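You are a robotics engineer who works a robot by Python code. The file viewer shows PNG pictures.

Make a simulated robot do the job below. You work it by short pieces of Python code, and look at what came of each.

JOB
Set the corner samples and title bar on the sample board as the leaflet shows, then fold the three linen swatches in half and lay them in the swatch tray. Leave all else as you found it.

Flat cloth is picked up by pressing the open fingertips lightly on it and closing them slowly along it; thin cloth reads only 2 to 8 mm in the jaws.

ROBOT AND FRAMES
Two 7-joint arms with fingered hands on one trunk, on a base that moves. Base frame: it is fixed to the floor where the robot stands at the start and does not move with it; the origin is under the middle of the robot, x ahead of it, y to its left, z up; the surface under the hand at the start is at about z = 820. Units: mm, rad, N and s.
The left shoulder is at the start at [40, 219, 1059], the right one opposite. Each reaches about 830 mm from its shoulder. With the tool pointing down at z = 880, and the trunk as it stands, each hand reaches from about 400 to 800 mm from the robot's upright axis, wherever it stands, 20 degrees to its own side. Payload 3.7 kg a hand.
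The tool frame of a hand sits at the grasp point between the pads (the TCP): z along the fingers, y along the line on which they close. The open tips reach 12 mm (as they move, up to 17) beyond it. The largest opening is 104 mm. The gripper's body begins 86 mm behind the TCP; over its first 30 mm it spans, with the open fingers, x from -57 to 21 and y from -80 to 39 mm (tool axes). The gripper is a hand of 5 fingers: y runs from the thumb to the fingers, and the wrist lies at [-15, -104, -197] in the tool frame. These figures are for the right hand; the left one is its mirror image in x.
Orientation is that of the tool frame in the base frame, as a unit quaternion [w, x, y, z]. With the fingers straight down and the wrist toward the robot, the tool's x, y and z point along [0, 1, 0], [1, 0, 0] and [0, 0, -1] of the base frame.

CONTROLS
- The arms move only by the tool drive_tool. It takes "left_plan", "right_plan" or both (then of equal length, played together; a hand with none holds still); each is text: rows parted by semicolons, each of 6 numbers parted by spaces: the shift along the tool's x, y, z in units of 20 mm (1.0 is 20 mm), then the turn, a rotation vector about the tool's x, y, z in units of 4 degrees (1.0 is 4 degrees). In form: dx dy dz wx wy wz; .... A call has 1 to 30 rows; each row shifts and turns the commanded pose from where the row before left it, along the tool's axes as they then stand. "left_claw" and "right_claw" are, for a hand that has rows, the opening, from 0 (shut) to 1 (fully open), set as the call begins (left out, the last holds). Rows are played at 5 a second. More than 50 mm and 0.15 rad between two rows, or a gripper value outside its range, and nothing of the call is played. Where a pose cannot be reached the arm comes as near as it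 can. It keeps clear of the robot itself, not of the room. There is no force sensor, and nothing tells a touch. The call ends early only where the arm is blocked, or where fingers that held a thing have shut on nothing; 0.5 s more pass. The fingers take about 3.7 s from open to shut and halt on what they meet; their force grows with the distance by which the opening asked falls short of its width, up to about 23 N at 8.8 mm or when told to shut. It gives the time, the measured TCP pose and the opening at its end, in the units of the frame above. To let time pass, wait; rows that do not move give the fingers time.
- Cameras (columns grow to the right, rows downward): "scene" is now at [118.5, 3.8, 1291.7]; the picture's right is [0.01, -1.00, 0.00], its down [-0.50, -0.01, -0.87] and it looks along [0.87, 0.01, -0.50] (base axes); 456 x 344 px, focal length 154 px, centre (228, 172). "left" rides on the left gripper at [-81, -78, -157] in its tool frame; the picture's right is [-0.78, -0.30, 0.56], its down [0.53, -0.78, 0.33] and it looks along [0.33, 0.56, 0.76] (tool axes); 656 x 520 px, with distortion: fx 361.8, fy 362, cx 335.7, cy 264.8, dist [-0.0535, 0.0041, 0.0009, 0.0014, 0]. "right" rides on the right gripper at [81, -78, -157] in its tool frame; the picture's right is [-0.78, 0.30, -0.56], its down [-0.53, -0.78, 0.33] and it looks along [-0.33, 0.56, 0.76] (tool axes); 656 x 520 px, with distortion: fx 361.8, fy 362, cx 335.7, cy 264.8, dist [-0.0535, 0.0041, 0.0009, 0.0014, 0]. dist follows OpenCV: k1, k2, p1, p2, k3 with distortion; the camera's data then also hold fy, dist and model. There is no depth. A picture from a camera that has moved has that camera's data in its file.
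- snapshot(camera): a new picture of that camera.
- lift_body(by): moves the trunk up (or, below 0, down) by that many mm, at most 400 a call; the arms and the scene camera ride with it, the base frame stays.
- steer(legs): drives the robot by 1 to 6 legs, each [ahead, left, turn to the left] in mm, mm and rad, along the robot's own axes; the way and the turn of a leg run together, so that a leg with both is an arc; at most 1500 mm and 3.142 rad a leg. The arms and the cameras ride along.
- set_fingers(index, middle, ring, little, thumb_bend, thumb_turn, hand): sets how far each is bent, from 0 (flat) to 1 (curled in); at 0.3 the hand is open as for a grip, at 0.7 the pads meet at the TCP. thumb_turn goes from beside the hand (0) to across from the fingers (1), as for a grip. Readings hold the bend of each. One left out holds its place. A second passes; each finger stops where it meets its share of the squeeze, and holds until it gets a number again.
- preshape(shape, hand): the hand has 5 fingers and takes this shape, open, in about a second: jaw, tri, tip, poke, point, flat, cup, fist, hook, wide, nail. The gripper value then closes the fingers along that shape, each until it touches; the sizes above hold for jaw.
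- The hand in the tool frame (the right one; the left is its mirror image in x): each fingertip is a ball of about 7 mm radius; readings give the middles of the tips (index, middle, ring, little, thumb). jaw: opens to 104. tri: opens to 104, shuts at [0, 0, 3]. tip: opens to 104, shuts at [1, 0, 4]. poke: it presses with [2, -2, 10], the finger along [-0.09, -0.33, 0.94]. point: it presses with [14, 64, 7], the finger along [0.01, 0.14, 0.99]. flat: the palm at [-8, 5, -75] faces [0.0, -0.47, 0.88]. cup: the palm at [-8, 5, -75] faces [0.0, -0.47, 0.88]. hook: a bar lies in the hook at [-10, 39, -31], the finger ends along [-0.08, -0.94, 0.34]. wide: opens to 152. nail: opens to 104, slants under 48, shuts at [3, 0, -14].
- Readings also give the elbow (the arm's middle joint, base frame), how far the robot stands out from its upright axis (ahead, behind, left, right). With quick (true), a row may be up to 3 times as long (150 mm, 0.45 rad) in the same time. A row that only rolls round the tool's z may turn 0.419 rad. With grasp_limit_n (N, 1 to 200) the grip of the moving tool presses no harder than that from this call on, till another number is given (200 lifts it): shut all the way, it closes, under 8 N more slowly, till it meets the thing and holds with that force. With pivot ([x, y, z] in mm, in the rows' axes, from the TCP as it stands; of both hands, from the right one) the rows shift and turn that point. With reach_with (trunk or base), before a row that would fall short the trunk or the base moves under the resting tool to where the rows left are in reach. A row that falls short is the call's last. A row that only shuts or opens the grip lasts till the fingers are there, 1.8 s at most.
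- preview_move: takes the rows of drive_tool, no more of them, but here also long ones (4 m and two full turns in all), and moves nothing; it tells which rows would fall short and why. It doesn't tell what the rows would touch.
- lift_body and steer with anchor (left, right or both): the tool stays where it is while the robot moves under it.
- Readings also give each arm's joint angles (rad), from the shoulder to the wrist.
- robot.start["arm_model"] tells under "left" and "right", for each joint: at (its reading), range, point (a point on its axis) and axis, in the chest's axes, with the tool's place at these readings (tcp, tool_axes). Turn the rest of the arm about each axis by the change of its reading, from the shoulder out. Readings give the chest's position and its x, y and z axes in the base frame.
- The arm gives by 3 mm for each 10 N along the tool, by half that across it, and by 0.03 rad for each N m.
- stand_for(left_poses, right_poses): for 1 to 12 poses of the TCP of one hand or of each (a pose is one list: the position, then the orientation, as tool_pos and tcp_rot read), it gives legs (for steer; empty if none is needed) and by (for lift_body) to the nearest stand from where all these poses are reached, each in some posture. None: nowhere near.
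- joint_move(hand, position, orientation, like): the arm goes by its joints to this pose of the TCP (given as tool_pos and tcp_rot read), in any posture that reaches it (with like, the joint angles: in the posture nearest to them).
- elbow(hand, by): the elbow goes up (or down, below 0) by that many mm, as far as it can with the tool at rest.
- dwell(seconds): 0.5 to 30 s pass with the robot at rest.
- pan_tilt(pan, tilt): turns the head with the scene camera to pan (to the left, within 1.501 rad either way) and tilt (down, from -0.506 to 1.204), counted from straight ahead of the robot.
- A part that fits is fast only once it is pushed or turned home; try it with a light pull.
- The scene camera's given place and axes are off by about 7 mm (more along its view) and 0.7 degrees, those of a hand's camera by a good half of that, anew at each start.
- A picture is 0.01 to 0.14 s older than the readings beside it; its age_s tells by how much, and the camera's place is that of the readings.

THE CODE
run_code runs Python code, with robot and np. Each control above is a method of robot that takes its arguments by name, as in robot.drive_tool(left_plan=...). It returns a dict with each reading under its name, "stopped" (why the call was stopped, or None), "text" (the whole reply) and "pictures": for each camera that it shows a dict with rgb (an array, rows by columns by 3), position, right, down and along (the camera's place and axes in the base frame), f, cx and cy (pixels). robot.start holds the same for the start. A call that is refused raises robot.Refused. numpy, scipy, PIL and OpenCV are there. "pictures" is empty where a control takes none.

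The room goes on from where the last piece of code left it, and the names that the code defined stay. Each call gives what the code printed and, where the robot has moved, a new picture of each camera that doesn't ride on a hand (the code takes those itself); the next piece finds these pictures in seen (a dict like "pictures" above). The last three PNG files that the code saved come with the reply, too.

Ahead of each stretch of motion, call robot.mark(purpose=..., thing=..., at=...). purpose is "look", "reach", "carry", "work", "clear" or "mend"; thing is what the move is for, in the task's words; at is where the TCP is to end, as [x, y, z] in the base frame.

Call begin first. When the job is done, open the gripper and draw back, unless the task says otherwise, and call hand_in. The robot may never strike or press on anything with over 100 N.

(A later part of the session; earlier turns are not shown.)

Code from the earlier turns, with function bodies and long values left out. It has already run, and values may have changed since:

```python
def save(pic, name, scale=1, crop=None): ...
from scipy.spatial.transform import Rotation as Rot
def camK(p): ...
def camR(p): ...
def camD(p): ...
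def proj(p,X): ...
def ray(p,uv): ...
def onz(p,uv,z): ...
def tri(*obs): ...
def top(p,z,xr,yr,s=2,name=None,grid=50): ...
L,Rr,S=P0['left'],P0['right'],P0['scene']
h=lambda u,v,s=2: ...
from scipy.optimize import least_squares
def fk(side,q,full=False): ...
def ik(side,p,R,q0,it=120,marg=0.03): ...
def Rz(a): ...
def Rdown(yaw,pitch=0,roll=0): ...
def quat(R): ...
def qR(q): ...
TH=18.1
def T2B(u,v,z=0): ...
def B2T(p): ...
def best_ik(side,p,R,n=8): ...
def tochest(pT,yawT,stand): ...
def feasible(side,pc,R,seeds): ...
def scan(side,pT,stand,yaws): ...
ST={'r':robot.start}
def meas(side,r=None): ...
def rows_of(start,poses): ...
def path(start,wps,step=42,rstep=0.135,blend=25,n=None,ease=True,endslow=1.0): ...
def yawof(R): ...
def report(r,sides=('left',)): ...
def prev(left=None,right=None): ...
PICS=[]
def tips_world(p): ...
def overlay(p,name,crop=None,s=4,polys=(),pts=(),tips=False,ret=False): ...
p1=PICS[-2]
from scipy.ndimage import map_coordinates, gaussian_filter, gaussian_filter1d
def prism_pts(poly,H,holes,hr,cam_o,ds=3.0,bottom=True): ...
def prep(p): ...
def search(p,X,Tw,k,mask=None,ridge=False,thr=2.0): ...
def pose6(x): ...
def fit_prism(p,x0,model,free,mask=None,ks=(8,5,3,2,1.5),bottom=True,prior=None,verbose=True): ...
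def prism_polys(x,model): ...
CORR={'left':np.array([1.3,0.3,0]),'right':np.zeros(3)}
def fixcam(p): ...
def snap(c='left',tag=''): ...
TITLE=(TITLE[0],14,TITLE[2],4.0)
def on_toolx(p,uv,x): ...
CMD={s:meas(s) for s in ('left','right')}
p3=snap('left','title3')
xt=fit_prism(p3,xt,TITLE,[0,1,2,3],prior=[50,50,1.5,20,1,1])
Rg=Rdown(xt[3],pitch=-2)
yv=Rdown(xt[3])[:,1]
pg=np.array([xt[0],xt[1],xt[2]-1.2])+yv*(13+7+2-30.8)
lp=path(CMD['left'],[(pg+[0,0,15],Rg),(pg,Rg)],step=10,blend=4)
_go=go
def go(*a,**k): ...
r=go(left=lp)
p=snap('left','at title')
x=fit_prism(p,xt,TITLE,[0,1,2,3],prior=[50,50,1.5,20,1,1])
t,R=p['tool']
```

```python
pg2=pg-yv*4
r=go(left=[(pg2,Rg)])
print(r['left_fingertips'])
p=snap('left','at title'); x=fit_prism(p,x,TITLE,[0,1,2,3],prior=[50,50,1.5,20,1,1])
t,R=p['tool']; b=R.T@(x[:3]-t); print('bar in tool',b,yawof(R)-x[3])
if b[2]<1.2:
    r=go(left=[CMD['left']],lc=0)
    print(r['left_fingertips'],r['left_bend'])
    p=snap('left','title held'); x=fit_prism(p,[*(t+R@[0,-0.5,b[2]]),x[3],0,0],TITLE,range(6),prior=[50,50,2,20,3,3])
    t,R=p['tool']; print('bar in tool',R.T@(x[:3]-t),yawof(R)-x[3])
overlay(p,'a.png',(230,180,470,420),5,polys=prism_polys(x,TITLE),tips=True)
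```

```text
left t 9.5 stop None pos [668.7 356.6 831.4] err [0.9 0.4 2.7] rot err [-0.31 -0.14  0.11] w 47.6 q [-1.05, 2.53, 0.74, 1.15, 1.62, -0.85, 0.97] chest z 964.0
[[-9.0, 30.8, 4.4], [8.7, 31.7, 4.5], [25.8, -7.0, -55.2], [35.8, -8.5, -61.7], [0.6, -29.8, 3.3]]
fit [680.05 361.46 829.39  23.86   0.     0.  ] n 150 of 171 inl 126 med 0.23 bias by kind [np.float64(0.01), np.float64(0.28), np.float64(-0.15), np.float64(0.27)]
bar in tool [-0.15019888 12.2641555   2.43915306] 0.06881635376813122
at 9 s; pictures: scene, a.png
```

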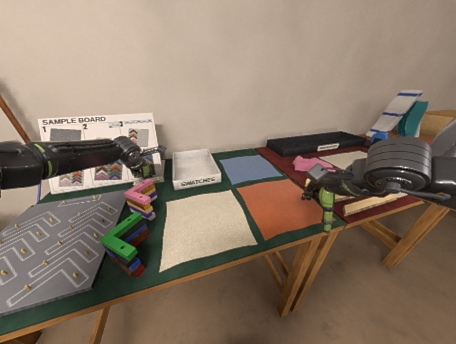

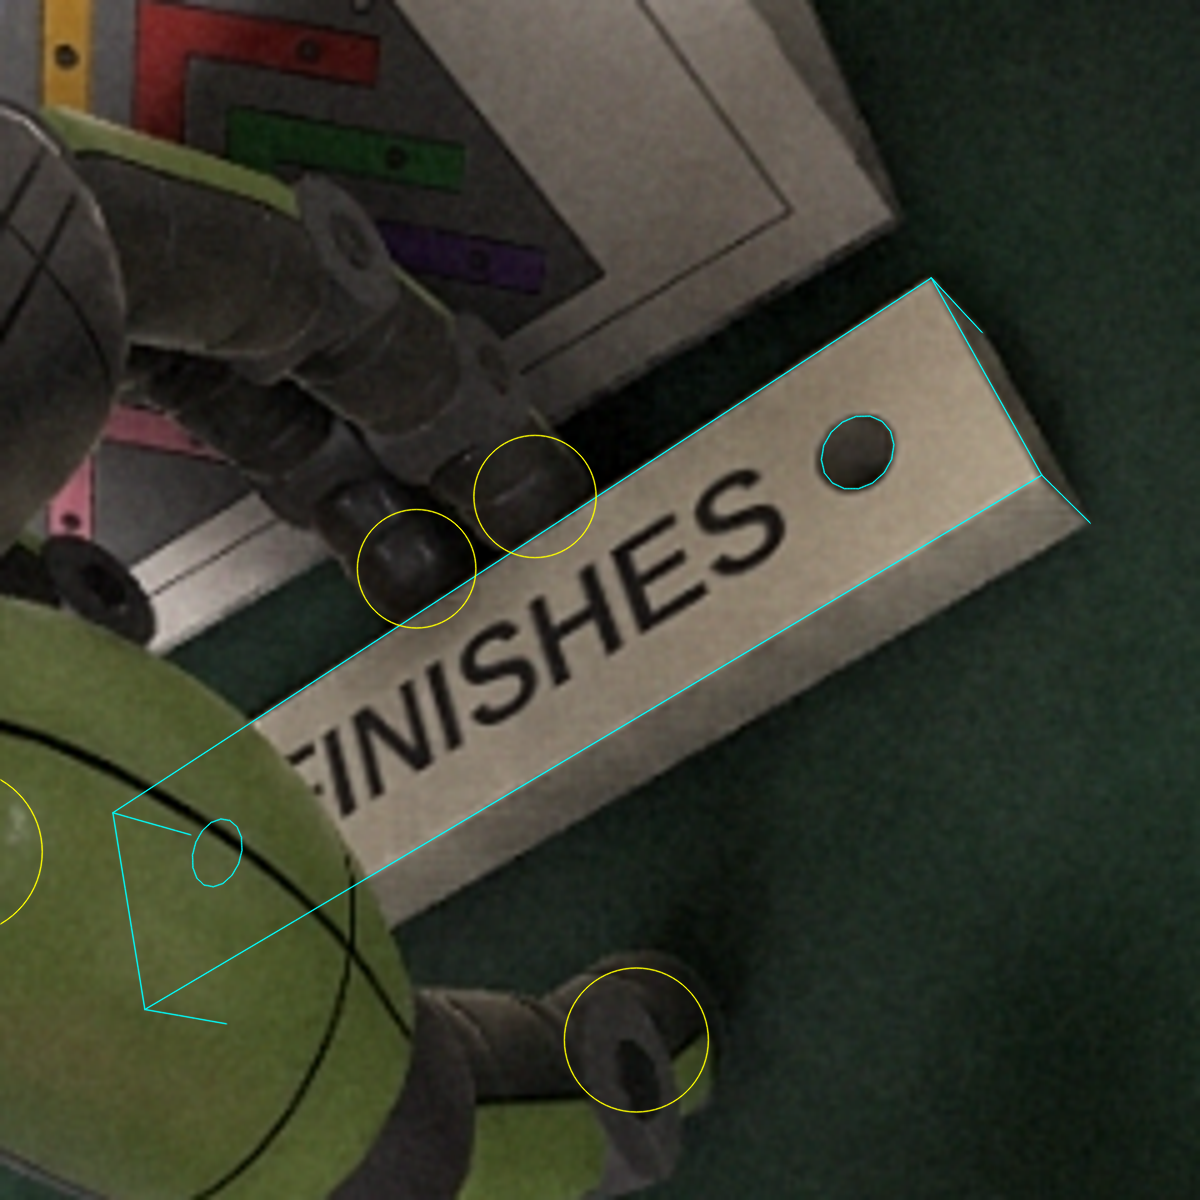

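```python
pg3=pg2+[0,0,4.0]+yv*1.5
r=go(left=[(pg3,Rg)],lc=0)
r=go(left=[CMD['left']]) if r['left_gripper_width']>28 else r
print(r['left_fingertips'],r['left_bend'])
p=snap('left','title held'); t,R=p['tool']
x=fit_prism(p,[*(t+R@[0,3,2.5]),x[3],0,0],TITLE,range(6),prior=[50,50,3,20,3,3],ks=(14,10,6,3,2,1.5))
print('bar in tool',R.T@(x[:3]-t),yawof(R)-x[3])
overlay(p,'a.png',(230,180,470,420),5,polys=prism_polys(x,TITLE),tips=True)
```

```text
left t 10.2 stop None pos [669.3 356.3 831.4] err [ 0.2 -0.5 -1.3] rot err [-0.28  0.12  0.11] w 34.3 q [-1.05, 2.53, 0.74, 1.14, 1.63, -0.86, 0.97] chest z 963.9
left t 10.9 stop None pos [669.2 356.3 831.5] err [ 0.1 -0.5 -1.2] rot err [-0.19  0.06  0.11] w 21.0 q [-1.05, 2.53, 0.74, 1.14, 1.62, -0.85, 0.97] chest z 963.9
[[-9.2, 15.8, 4.5], [8.6, 15.5, 3.5], [24.6, -7.8, -56.4], [35.9, -8.4, -63.6], [0.8, -20.6, 3.4]] [0.64, 0.64, 0.96, 0.97, 0.6, 1.0]
fit [668.66 356.16 827.92  22.74  -2.5   -1.84] n 142 of 171 inl 106 med 0.18 bias by kind [np.float64(0.01), np.float64(-0.0), np.float64(-0.01), np.float64(0.39)]
bar in tool [ 0.09909639 -0.66974449  3.55756149] 1.1840731763563106
at 11 s; pictures: scene, a.png
```

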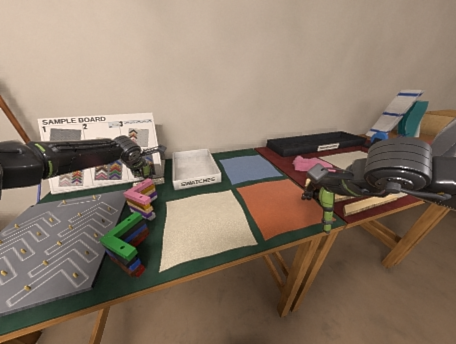

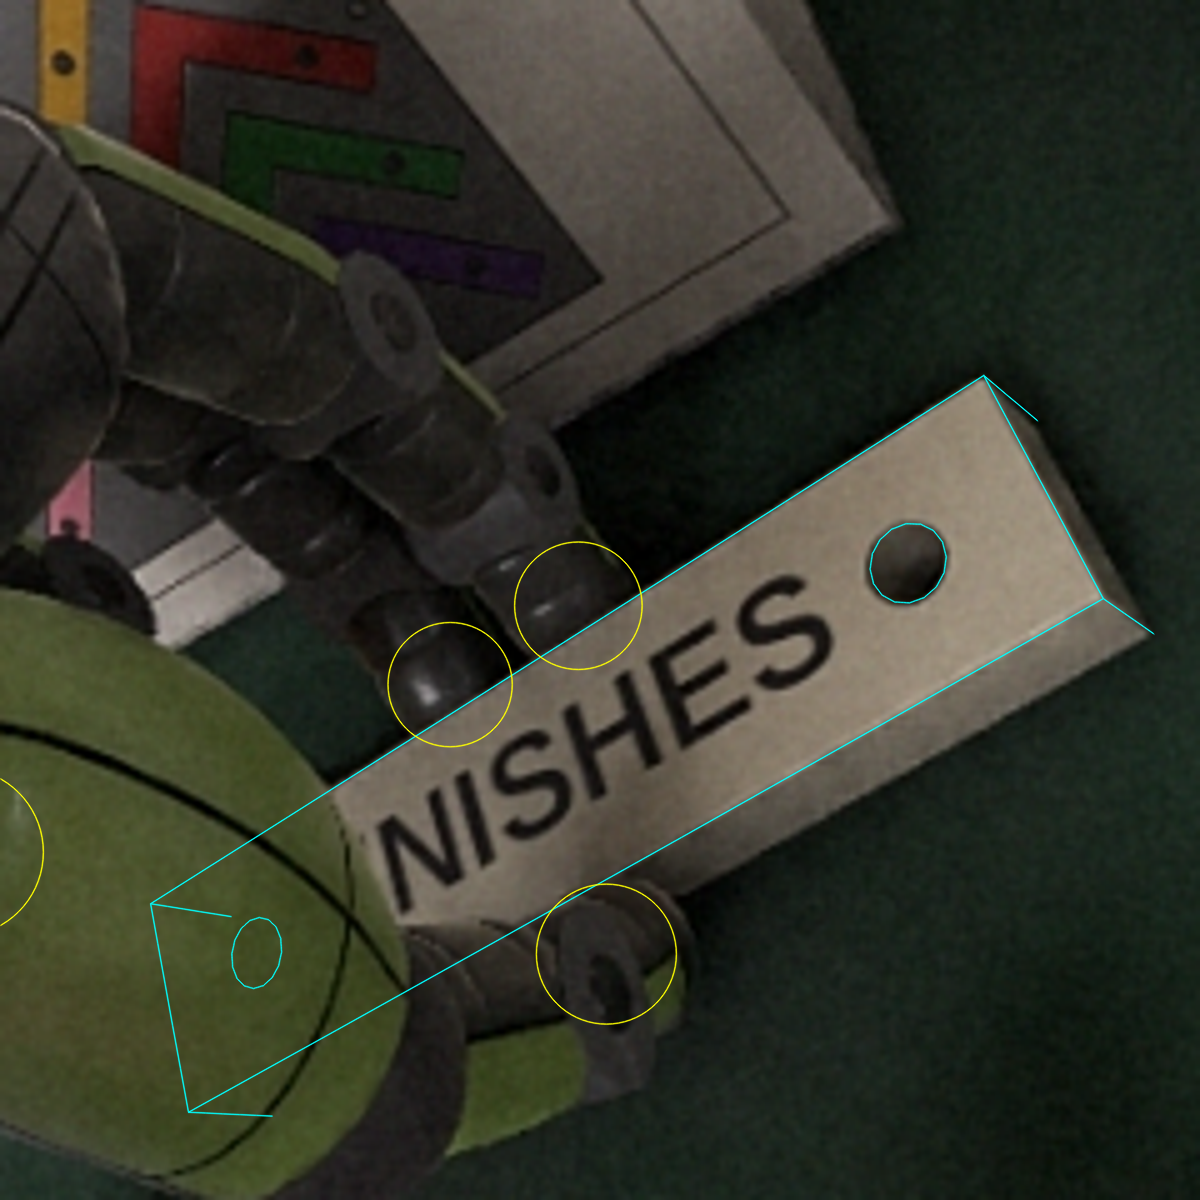

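```python
xt_held=x.copy(); p_held=p
s2=np.sqrt(.5)
def chev(Lo,W,ap=0):
    # apex at +x=ap, CCW: apex, left outer end, left inner end, inner corner, right inner end, right outer end
    a=np.array([-s2,s2]); b=np.array([-s2,-s2]); o=np.array([ap,0.])
    return np.array([o,o+a*Lo,o+a*Lo+b*W,o+(a+b)*W,o+b*Lo+a*W,o+b*Lo])
BS=dict(Lo=95.,W=20.4,pitch=53.8,dv=153.5,tu=245.,tL=119.,tW=27.)
def board_polys(bs):
    out={}
    for c,v in (('R',0),('L',bs['dv'])):
        for i in range(5): out[c+str(5-i)]=chev(bs['Lo'],bs['W'])+[i*bs['pitch'],v]
    out['T']=np.array([(-1,-1),(1,-1),(1,1),(-1,1)])*[bs['tW']/2,bs['tL']/2]+[bs['tu'],bs['dv']/2]
    return out
def board_pts(bs,ref=None):
    Pn=[];Tn=[];K=[]; ref=ref or BS0; rp=board_polys(ref)
    for k,pl in board_polys(bs).items():
        for i in range(len(pl)):
            a,b=pl[i],pl[(i+1)%len(pl)]; Ln=np.linalg.norm(rp[k][(i+1)%len(pl)]-rp[k][i]); t=(b-a)/np.linalg.norm(b-a)
            f=np.linspace(3/Ln,1-3/Ln,int(Ln/4))[:,None]
            Pn.append(a+(b-a)*f); Tn.append(np.tile(t,(len(f),1))); K+=[k]*len(f)
    z=lambda A:np.c_[np.concatenate(A),np.zeros(len(K))]
    return z(Pn),z(Tn),np.array(K)
BS0=dict(BS)
def fit_board(p,x0,free=range(6),shape=(),mask=None,ks=(8,5,3,2),prior=None,verbose=True,skip=(),thr=5):
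    x=np.array(x0,float); x0=x.copy(); free=list(free); bs=dict(BS); nf=len(free)
    for k in ks:
        t,R=pose6(x); Pn,Tn,K=board_pts(bs)
        ok,q,nr,g=search(p,Pn@R.T+t,Tn@R.T,k,mask,ridge=True,thr=thr); ok&=~np.isin(K,list(skip))
        ok&=((Pn@R.T+t-p['position'])@p['along']>50)
        def res(y):
            xx=x.copy(); xx[free]=y[:nf]; t,R=pose6(xx)
            PP=board_pts({**bs,**dict(zip(shape,y[nf:]))})[0] if shape else Pn
            r=((proj(p,PP[ok]@R.T+t)-q[ok])*nr[ok]).sum(1)
            if prior is not None: r=np.r_[r,0.3*(xx-x0)/np.array(prior)]
            return r
        s=least_squares(res,np.r_[x[free],[bs[n] for n in shape]],loss='cauchy',f_scale=max(0.25,k/8)); x[free]=s.x[:nf]; bs.update(zip(shape,s.x[nf:]))
    r=s.fun[:ok.sum()]
    if verbose: print('board',x.round(2),'n',ok.sum(),'inl',(np.abs(r)<0.5).sum(),'med',np.median(np.abs(r)).round(2),{n:round(float(bs[n]),2) for n in shape})
    return (x,bs) if shape else x
def bpolys(x,bs=None):
    t,R=pose6(x); return [np.c_[np.r_[pl,pl[:1]],np.zeros(len(pl)+1)]@R.T+t for pl in board_polys(bs or BS).values()]
xb=np.array([332.7,396,830,18.1,0,0])
xb,bs=fit_board(L,xb,free=[0,1,3,4,5],shape=('Lo','W','pitch','dv')); BS.update(bs)
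overlay(L,'a.png',(170,160,570,520),3,polys=bpolys(xb))
for k,uv in dict(fr=(449,922),nr=(454,991),nl=(291,1039),peg_r=(424,966),peg_l=(305,1005)).items():
    t,R=pose6(xb); print(k,(R.T@(onz(p1,h(*uv),830)-t)).round(1))
overlay(p1,'b.png',(110,400,350,520),5,polys=bpolys(xb))
```

```text
board [ 3.3190e+02  3.9532e+02  8.3000e+02  1.7970e+01 -5.4000e-01  3.5000e-01] n 528 inl 504 med 0.09 {'Lo': 94.63, 'W': 19.84, 'pitch': 53.77, 'dv': 155.42}
fr [261.1  18.6   1.8]
nr [234.9  18.7   1.6]
nl [233.9 136.    2.7]
peg_r [247.5  36.2   1.8]
peg_l [246.7 124.5   2.7]
at 11 s; pictures: a.png, b.png
```

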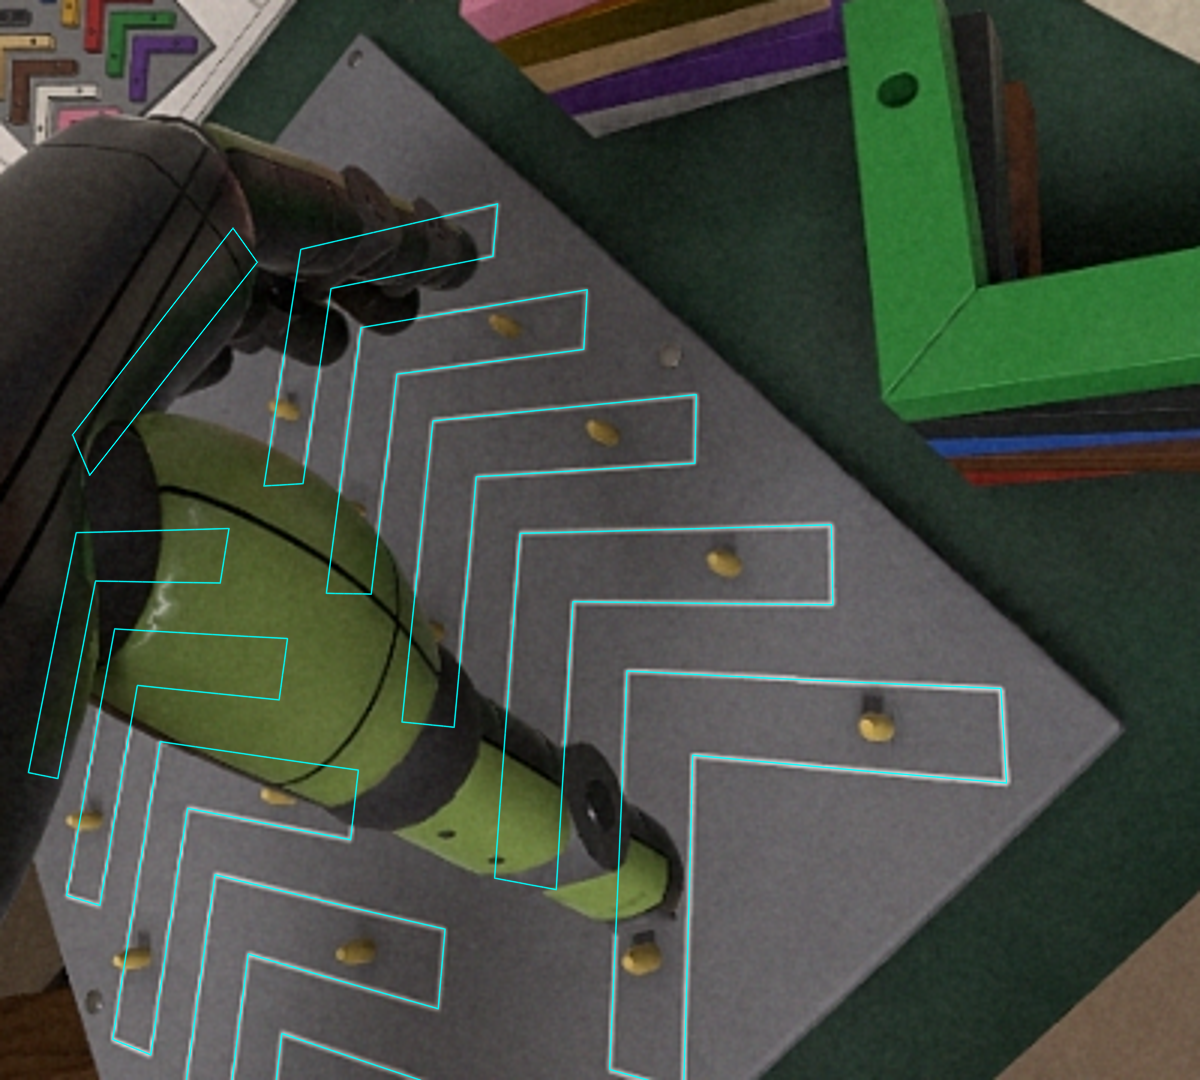

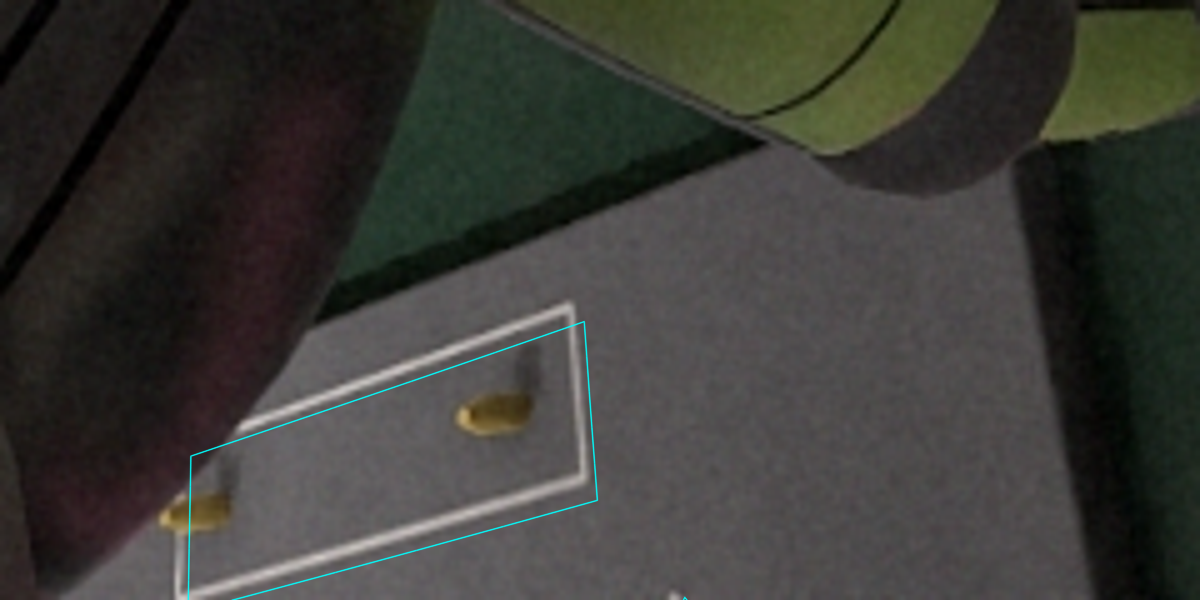

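```python
BS['tu']=248.; BS['tL']=117.4; BS['tW']=26.2
XB=np.array([332,395.3,830,18.05,0,0])
t,R=pose6(XB); slot=t+R@[248,77.7,0]; print(slot)
ph=slot+[0,0,35]+Rdown(TH)[:,1]*2.4
robot.mark(purpose='carry',thing='title bar',at=(slot+[0,0,14]).round().tolist())
c=CMD['left'][0]
lp=path(CMD['left'],[(c+[0,0,38]-yv*6,Rg),(T2B(705,260,878),Rdown(TH+2,pitch=-2)),(ph,Rdown(TH+0.5,pitch=-2))],step=36,blend=25)
print(prev(left=lp))
r=go(left=lp)
p=snap('left','title hover'); p5=p; save(p,'l.png',2)
```

```text
[543.71994984 546.0181238  830.        ]
every row is in reach
left fingertips at the last pose, as now bent (base frame): [[562.0, 542.0, 860.0], [557.0, 559.0, 860.0], [529.0, 567.0, 919.0], [524.0, 577.0, 926.0], [525.0, 539.0, 860.0]]
left t 13.8 stop None pos [545.2 546.5 864. ] err [-0.8 -0.3 -1. ] rot err [-0.11  0.09  0.62] w 19.0 q [-0.71, 1.98, 0.65, 1.32, 1.63, -0.92, 0.43] chest z 964.1
at 14 s; pictures: scene, l.png
```

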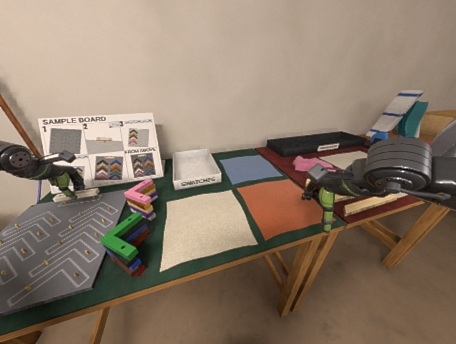

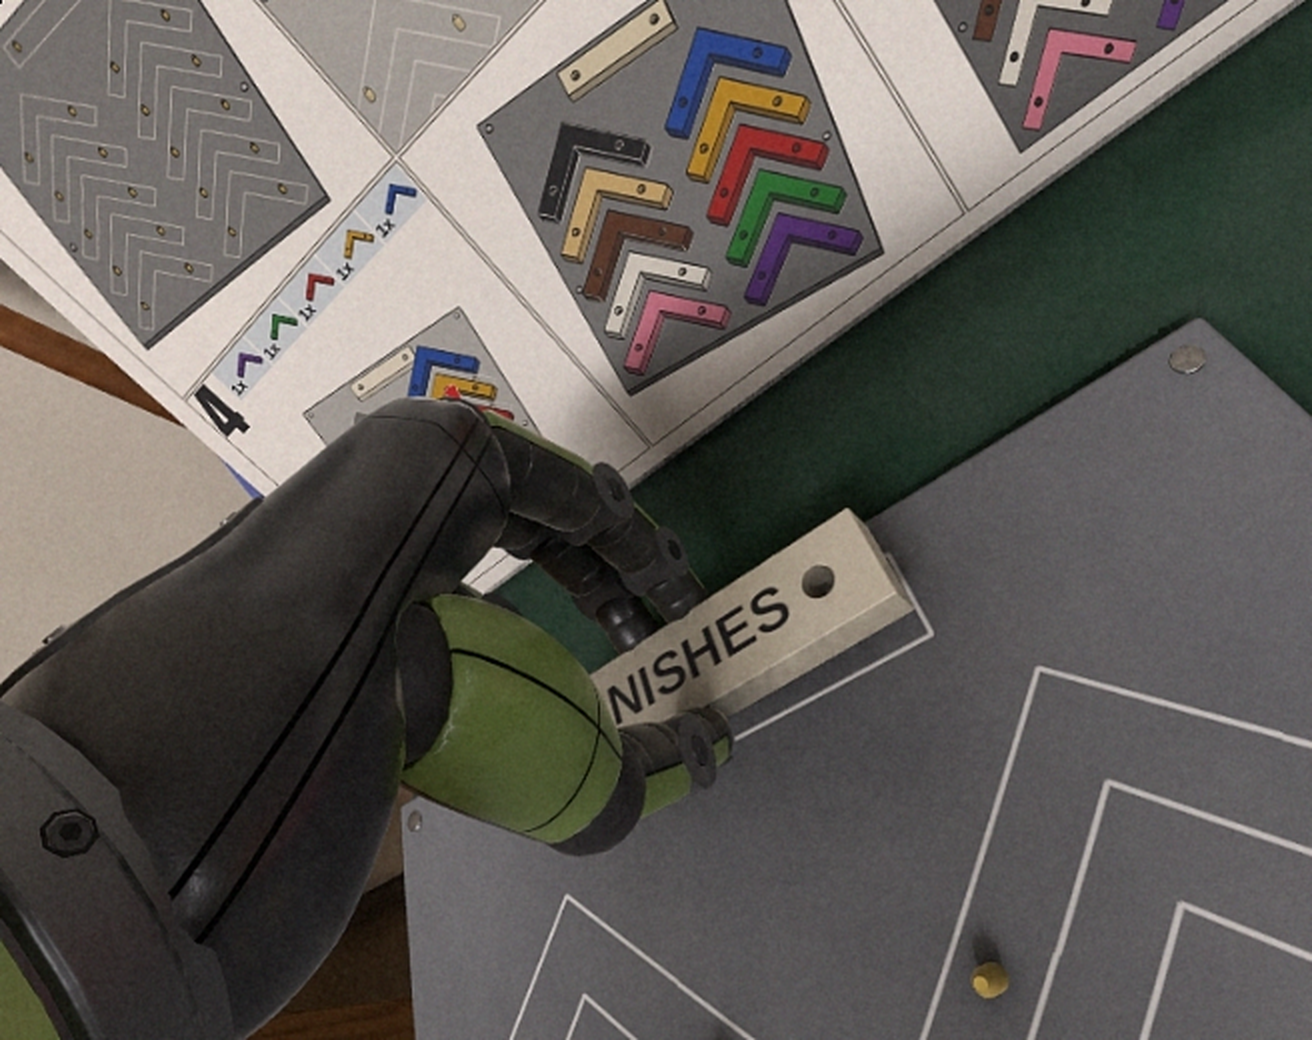

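```python
print(r['left_fingertips'],r['left_bend'])
xb5,bs=fit_board(p5,XB,free=range(6),shape=('tu','tL','tW','dv'),ks=(12,8,5,3,2),prior=[50,50,20,5,1,1])
xb5=fit_board(p5,xb5,ks=(3,2),prior=[50,50,20,5,1,1])
xb1=fit_board(p1,XB,ks=(8,5,3,2),prior=[50,50,20,5,.3,.3])
t,R=p5['tool']
def sc_model(m,s): return (np.array(m[0])*s,m[1]*s,np.array(m[2])*s,m[3]*s)
TITLE2=sc_model(TITLE,0.978)
x=fit_prism(p5,[*(t+R@[-2,-3,-0.5]),yawof(R)-1,0,0],TITLE2,range(6),prior=[50,50,5,20,10,10],ks=(10,6,3,2,1.5))
print('bar in tool',R.T@(x[:3]-t),yawof(R)-x[3])
overlay(p5,'a.png',(190,150,656,520),3,polys=prism_polys(x,TITLE2)+bpolys(xb5),tips=True)
overlay(p5,'b.png',(270,230,490,400),6,polys=prism_polys(x,TITLE2)+bpolys(xb5))
```

```text
[[-7.7, 14.7, 3.8], [10.8, 14.9, 3.8], [25.3, -3.9, -65.8], [36.9, -5.7, -71.3], [0.8, -19.7, 3.7]] [0.64, 0.64, 1.0, 1.0, 0.61, 1.0]
board [ 3.3406e+02  3.9682e+02  8.3172e+02  1.8300e+01 -8.5000e-01  2.4000e-01] n 139 inl 127 med 0.1 {'tu': 246.28, 'tL': 119.32, 'tW': 22.88, 'dv': 155.49}
board [ 3.3408e+02  3.9679e+02  8.3196e+02  1.8310e+01 -7.9000e-01  3.4000e-01] n 135 inl 115 med 0.11 {}
board [ 3.3279e+02  3.9420e+02  8.2892e+02  1.8600e+01 -7.0000e-02 -2.0000e-02] n 56 inl 55 med 0.02 {}
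fit [544.33 544.62 863.49  18.12  -3.69  -1.82] n 135 of 165 inl 106 med 0.25 bias by kind [np.float64(0.02), np.float64(-0.04), np.float64(0.11), np.float64(0.09)]
bar in tool [-1.4842377  -1.45635897  0.46154071] 1.0973137034455291
code11:8: RuntimeWarning: invalid value encountered in cast
  f=lambda uv:np.round(((np.array(uv)-crop[:2]+.5)*s-.5)*8).astype(np.int32)
at 14 s; pictures: a.png, b.png
```

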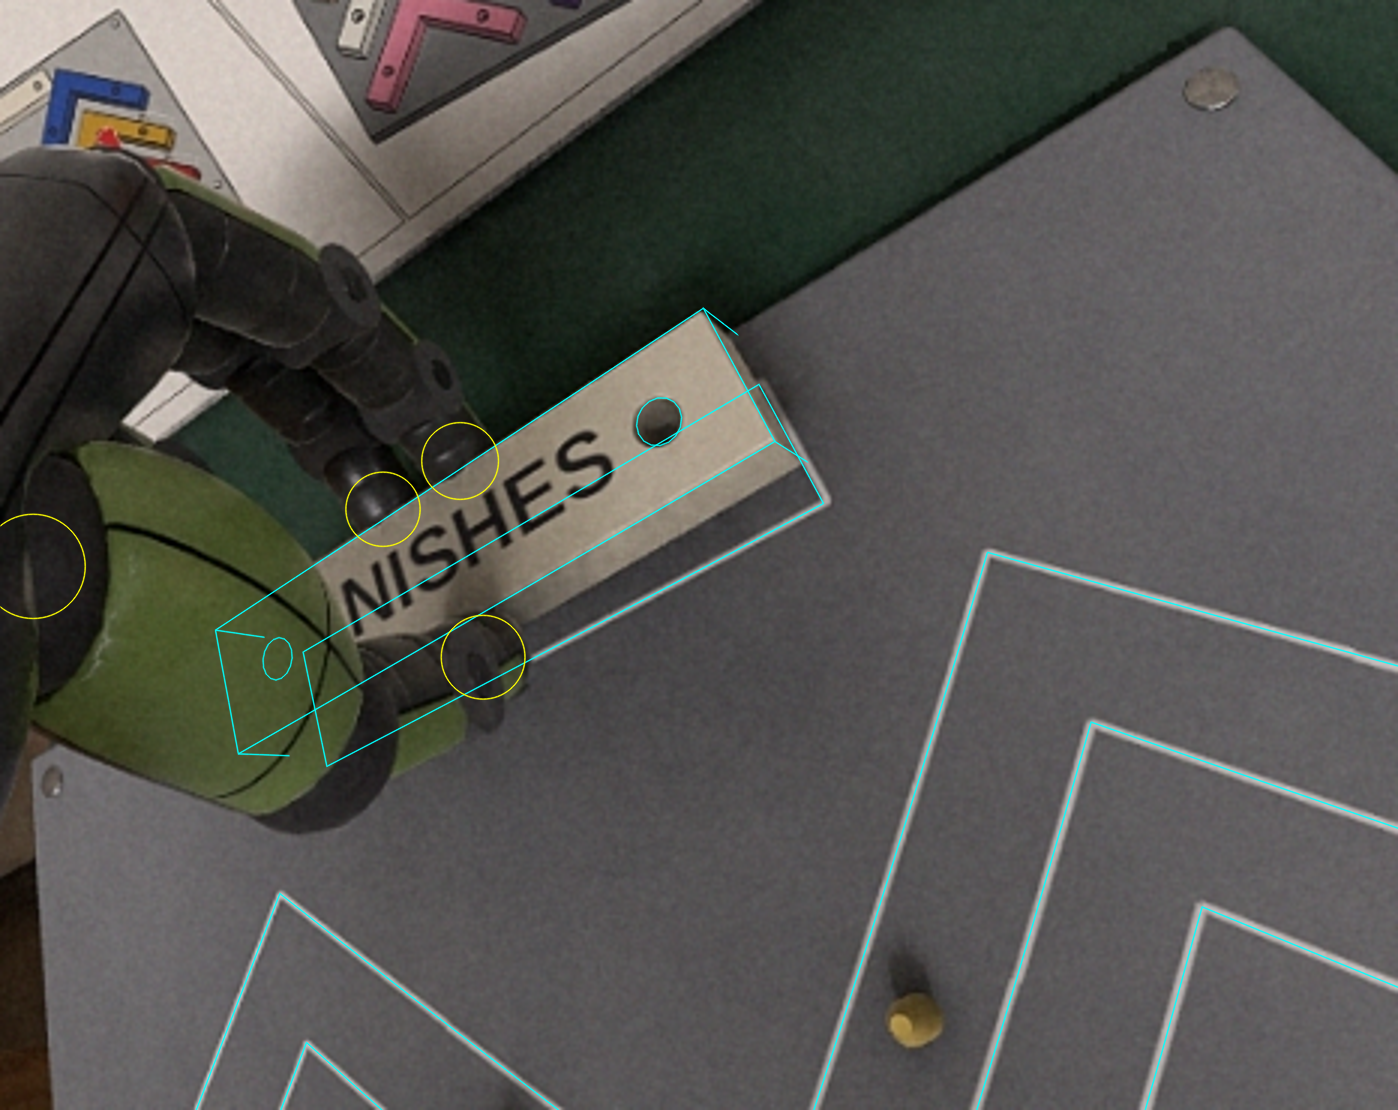

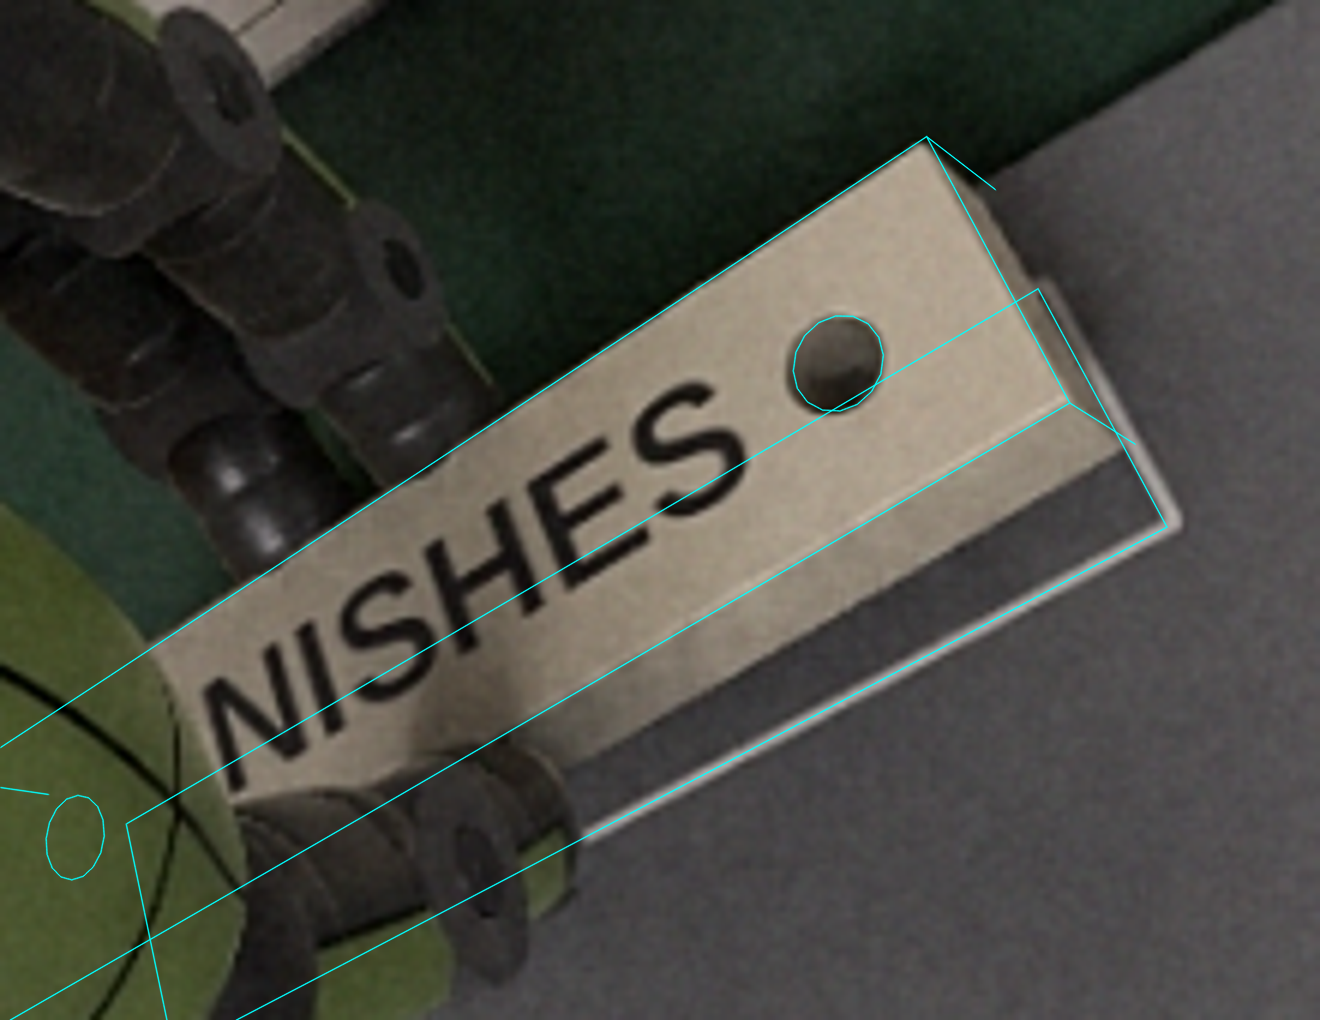

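```python
CORR['left']=np.array([1.3,0.3,-3.6])
for p in PICS: fixcam(p)
BS.update(Lo=95.,W=20.,pitch=54.,dv=156.,tu=248.8,tL=120.,tW=26.)
p4=[p for p in PICS if p['tag']=='at title'][-1]
for pp in (L,p5):
    xx,bs=fit_board(pp,[332.5,396,832,18.1,0,0],shape=('Lo','W','dv')+(('tu','tL') if pp is p5 else ()),ks=(8,5,3,2))
x4=fit_prism(p4,[678.5,359.5,832,23.9,0,0],TITLE,[0,1,2,3])
x1=fit_prism(p1,[660.5,334.5,832,23.7,0,0],TITLE,range(6))
def hp(p):
    g=np.log(p['rgb'].astype(float).mean(-1)+10); return gaussian_filter(g,0.7)-gaussian_filter(g,3.0)
gx,gy=np.meshgrid(np.arange(-11,11.1,0.4),np.arange(-52,17,0.4)); G=np.c_[gx.ravel(),gy.ravel(),0*gx.ravel()]
G=G[(G[:,0]>-8.5)&(G[:,0]<9)]
def samp(im,p,x):
    t,R=pose6(x); uv=proj(p,G@R.T+t); return map_coordinates(im,[uv[:,1],uv[:,0]],order=3,prefilter=False)
ref=samp(hp(p4),p4,x4)
for pp,nm in ((p_held,'held'),(p5,'hover')):
    im=hp(pp); t,R=pp['tool']
    xe=fit_prism(pp,[*(t+R@[-1.5,-2.5,0]),yawof(R)-1,0,0],TITLE,range(6),prior=[50,50,5,20,1,1],ks=(8,5,3,2,1.5))
    s=least_squares(lambda y:samp(im,pp,y[:6])*y[6]-ref,np.r_[xe,1],loss='soft_l1',f_scale=0.05,diff_step=None,x_scale=[1,1,1,1,1,1,.1])
    xp=s.x[:6]; print(nm,xp.round(2),s.x[6].round(2),np.std(s.fun).round(3),'in tool',(R.T@(xp[:3]-t)).round(2))
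overlay(p5,'b.png',(270,230,490,400),6,polys=prism_polys(xp,TITLE))
```

```text
board [ 3.3024e+02  3.9466e+02  8.3157e+02  1.7970e+01 -5.4000e-01  3.4000e-01] n 527 inl 505 med 0.09 {'Lo': 95.03, 'W': 19.92, 'dv': 156.09}
board [ 3.3190e+02  3.9477e+02  8.3344e+02  1.8320e+01 -7.7000e-01  2.7000e-01] n 110 inl 98 med 0.06 {'Lo': 118.58, 'W': 20.02, 'dv': 156.16, 'tu': 248.84, 'tL': 119.83}
fit [678.61 359.52 832.07  23.86   0.     0.  ] n 150 of 171 inl 126 med 0.23 bias by kind [np.float64(0.01), np.float64(0.28), np.float64(-0.15), np.float64(0.27)]
fit [ 6.6043e+02  3.3446e+02  8.3257e+02  2.3650e+01 -2.4000e-01 -8.5000e-01] n 154 of 171 inl 145 med 0.06 bias by kind [np.float64(-0.03), np.float64(-0.01), np.float64(-0.01), np.float64(0.21)]
fit [666.71 354.15 831.52  23.49  -1.02  -1.66] n 135 of 171 inl 115 med 0.12 bias by kind [np.float64(0.01), np.float64(0.03), np.float64(-0.01), np.float64(0.38)]
held [ 6.6652e+02  3.5415e+02  8.3190e+02  2.4170e+01  3.0000e-01 -6.8000e-01] 0.98 0.04 in tool [-0.88 -3.31 -0.51]
fit [543.88 545.15 862.85  18.11  -3.41  -1.64] n 141 of 171 inl 102 med 0.24 bias by kind [np.float64(-0.05), np.float64(-0.04), np.float64(0.03), np.float64(0.08)]
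hover [ 5.4282e+02  5.4544e+02  8.6465e+02  2.0360e+01  1.0000e+00 -2.1000e-01] 0.98 0.039 in tool [-0.22 -2.57 -0.73]
at 14 s; pictures: b.png
```

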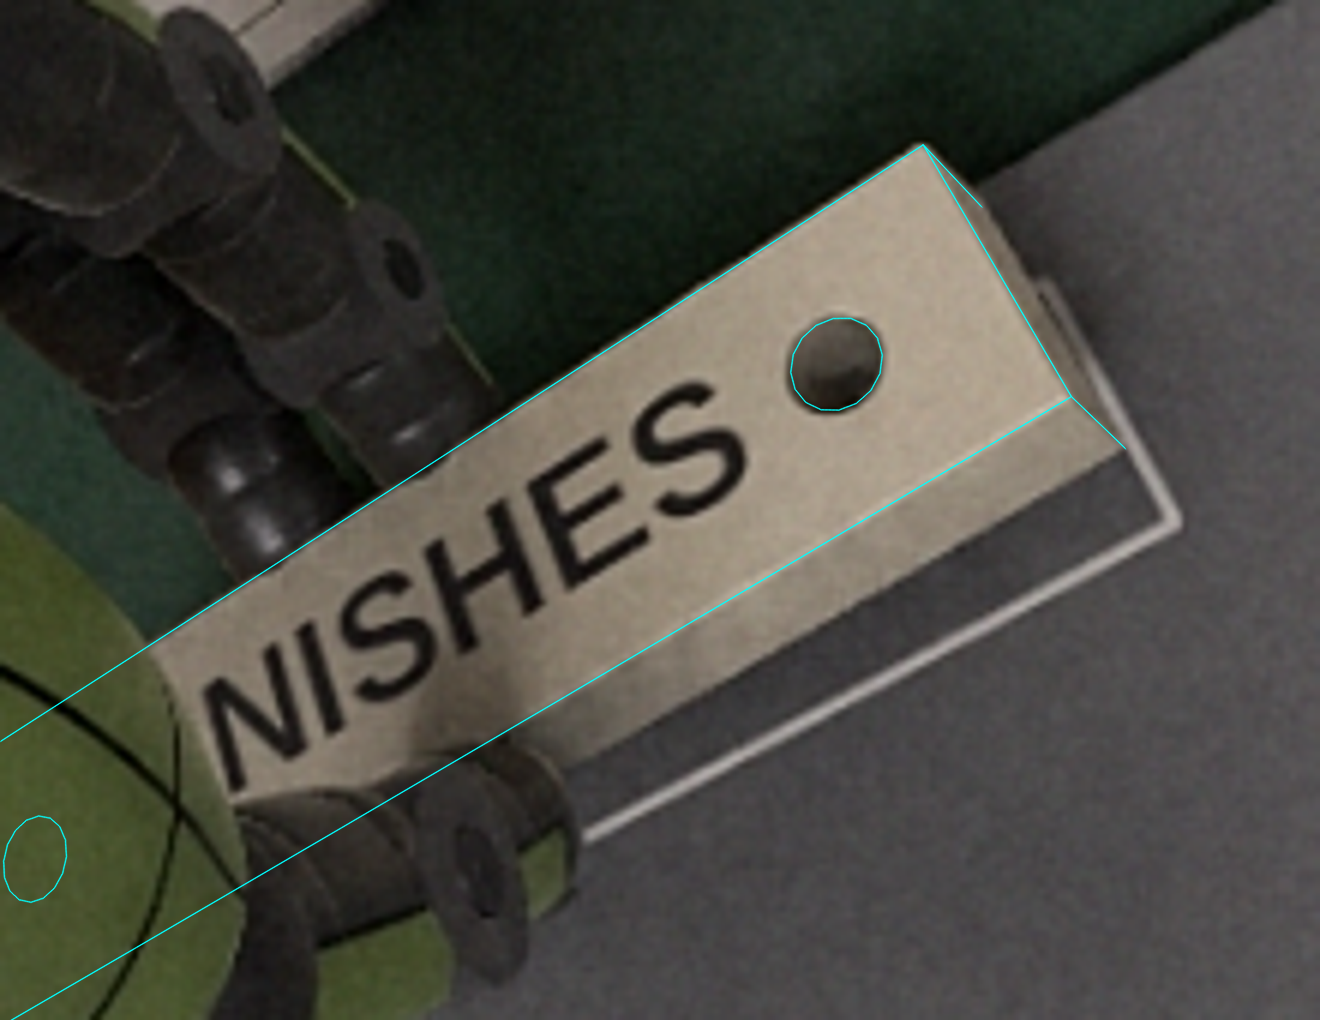

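```python
def fit_title(pp,x0):
    im=hp(pp)
    s=least_squares(lambda y:samp(im,pp,y[:6])*y[6]-ref,np.r_[x0,1],loss='soft_l1',f_scale=0.05,x_scale=[1,1,1,1,1,1,.1])
    print('title',s.x.round(2),np.std(s.fun).round(3)); return s.x[:6]
def to6(t,R):
    yaw=np.degrees(np.arctan2(R[1,0],R[0,0])); e=Rot.from_matrix(Rz(-yaw)@R).as_euler('xyz',degrees=True); return np.array([*t,yaw+e[2],e[0],e[1]])
def in_tool(p,x):
    t,R=p['tool']; a,A=pose6(x); return R.T@(a-t),R.T@A
def from_tool(tool,rel):
    t,R=tool; return to6(t+R@rel[0],R@rel[1])
def rel_to_slot(x,xb,so):
    tb,Rb=pose6(xb); a,A=pose6(x); return to6(Rb.T@(a-tb)-[*so,0],Rb.T@A)
def tool_for(p,x,xb,so,ztop,ktilt=1.0):
    """commanded tool pose that puts the held part over its slot with its top at ztop over the board"""
    tb,Rb=pose6(xb); e=rel_to_slot(x,xb,so); rel=in_tool(p,x)
    A=Rb@pose6([0,0,0,0,e[4]*(1-ktilt),e[5]*(1-ktilt)])[1]; a=tb+Rb@[*so,ztop]
    Rt=A@rel[1].T; tt=a-Rt@rel[0]
    t,R=p['tool']; cp,cR=CMD[p['cam']]
    return tt+(cp-t),Rt@R.T@cR
xb5=fit_board(p5,[331.9,394.8,833.4,18.3,-.7,.3],ks=(3,2))
tb,Rb=pose6(xb1:=fit_board(p1,[332,394,832,18.3,0,0],prior=[50,50,20,5,.3,.3]))
pegb=tb+Rb@[248.8,33,0]; print('peg px',proj(p1,pegb),[ (hh,proj(p1,pegb+[0,0,hh]).round(1)) for hh in (8,10,12,14)],'tip seen',(463+.5)/5-.5+110,(417+.5)/5-.5+400)
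so=(248.8,78)
print('rel',rel_to_slot(xp,xb5,so).round(2))
tgt=tool_for(p5,xp,xb5,so,14+13,ktilt=0.7); rel=in_tool(p5,xp)
r=go(left=path(CMD['left'],[tgt],n=2))
p=snap('left','title hover2'); xb=fit_board(p,xb5,ks=(5,3,2)); x=fit_title(p,from_tool(p['tool'],rel)); print('rel',rel_to_slot(x,xb,so).round(2))
overlay(p,'b.png',(270,230,490,400),6,polys=prism_polys(x,TITLE))
```

```text
board [ 3.3190e+02  3.9472e+02  8.3324e+02  1.8340e+01 -7.5000e-01  1.8000e-01] n 133 inl 119 med 0.06 {}
board [ 3.3067e+02  3.9064e+02  8.3456e+02  1.8440e+01 -1.1900e+00 -3.0000e-02] n 56 inl 55 med 0.03 {}
peg px [213.49841911 481.52457479] [(8, array([205.8, 482.5])), (10, array([203.8, 482.8])), (12, array([201.8, 483.1])), (14, array([199.8, 483.3]))] tip seen 202.2 483.0
rel [-1.26 -1.71 33.17  2.01  1.74 -0.42]
left t 14.5 stop None pos [546.4 548.3 856.8] err [-0.3 -0.3 -2. ] rot err [-0.24 -0.13  0.32] w 19.0 q [-0.74, 1.96, 0.67, 1.29, 1.69, -0.89, 0.34] chest z 964.1
board [ 3.3184e+02  3.9480e+02  8.3314e+02  1.8330e+01 -7.3000e-01  1.4000e-01] n 128 inl 113 med 0.06 {}
title [ 5.4371e+02  5.4727e+02  8.5785e+02  1.7990e+01 -5.2000e-01 -1.0000e-02
  9.7000e-01] 0.039
rel [ 0.2  -0.21 26.3  -0.34  0.21 -0.14]
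at 15 s; pictures: scene, b.png
```

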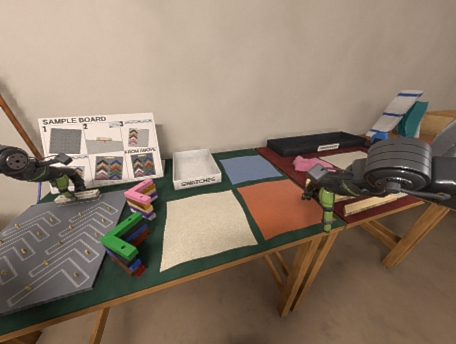

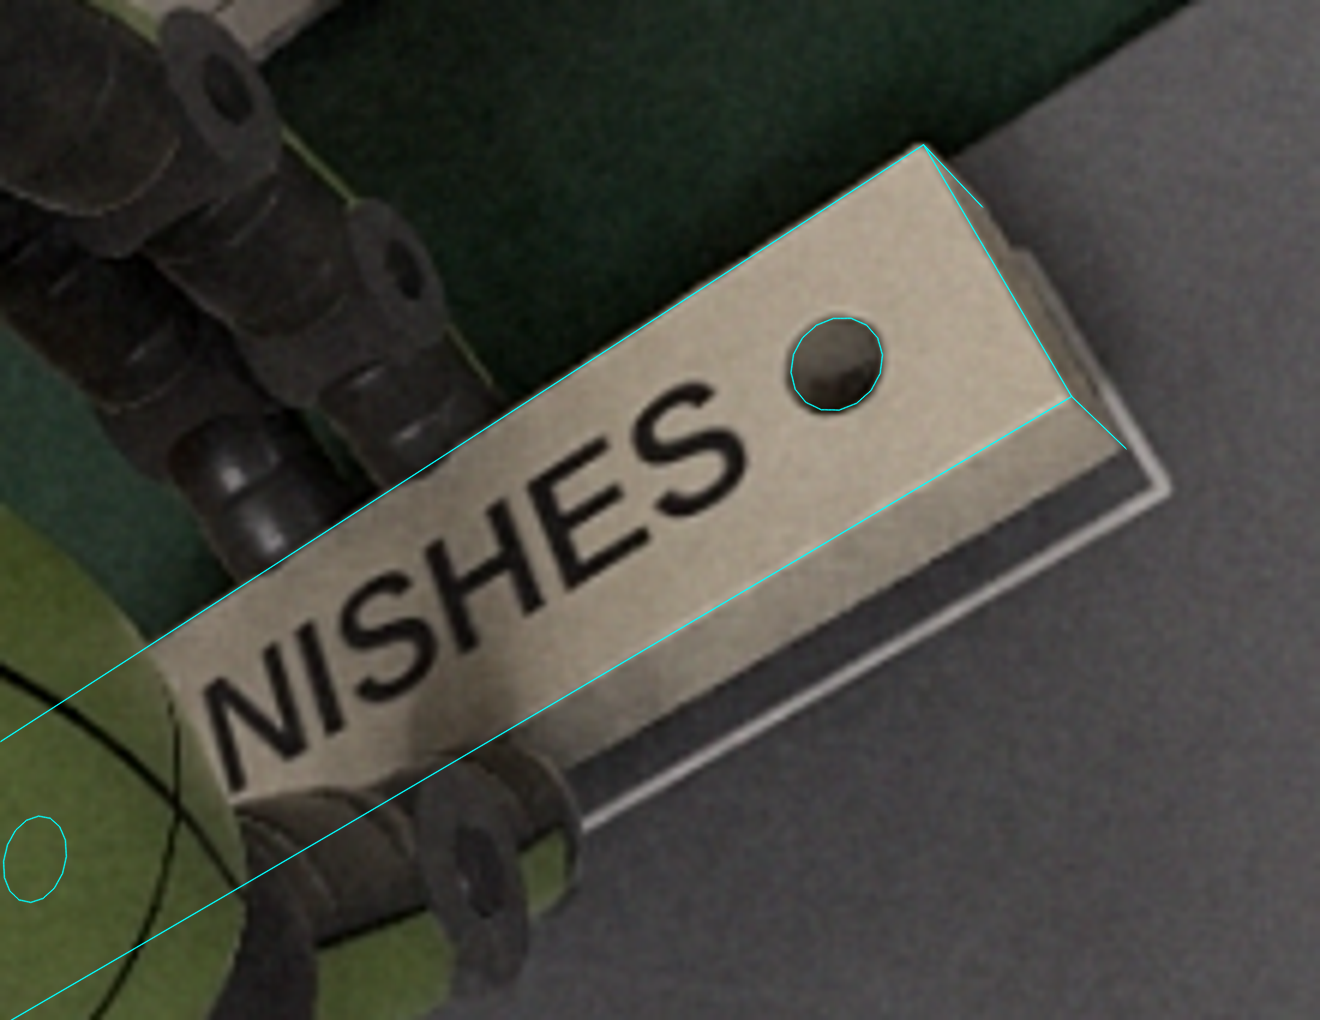

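```python
tgt=tool_for(p,x,xb,so,14-2.5,ktilt=0.5)
robot.mark(purpose='work',thing='title bar',at=tgt[0].round().tolist())
r=go(left=path(CMD['left'],[tgt],n=4)); print(r['left_fingertips'])
p=snap('left','title down'); xb=fit_board(p,xb,ks=(5,3,2),skip=['T']); x=fit_title(p,from_tool(p['tool'],rel)); print('rel',rel_to_slot(x,xb,so).round(2),'in tool',in_tool(p,x)[0].round(2))
overlay(p,'b.png',(270,230,490,400),6,polys=prism_polys(x,TITLE))
```

```text
left t 15.6 stop None pos [545.7 547.9 843.1] err [-0.8 -0.7 -0.9] rot err [-0.12 -0.17 -0.02] w 19.0 q [-0.76, 1.95, 0.66, 1.31, 1.67, -0.86, 0.36] chest z 964.1
[[-7.7, 14.7, 3.8], [10.8, 14.9, 3.8], [25.3, -3.9, -65.8], [36.9, -5.7, -71.3], [0.1, -19.9, 2.4]]
board [ 3.3180e+02  3.9496e+02  8.3334e+02  1.8320e+01 -7.5000e-01  2.1000e-01] n 87 inl 81 med 0.06 {}
title [ 5.4345e+02  5.4681e+02  8.4391e+02  1.8660e+01 -5.8000e-01 -9.0000e-02
  9.7000e-01] 0.042
rel [-0.19 -0.53 12.48  0.33  0.17 -0.3 ] in tool [-0.41 -2.45 -0.88]
at 16 s; pictures: scene, b.png
```

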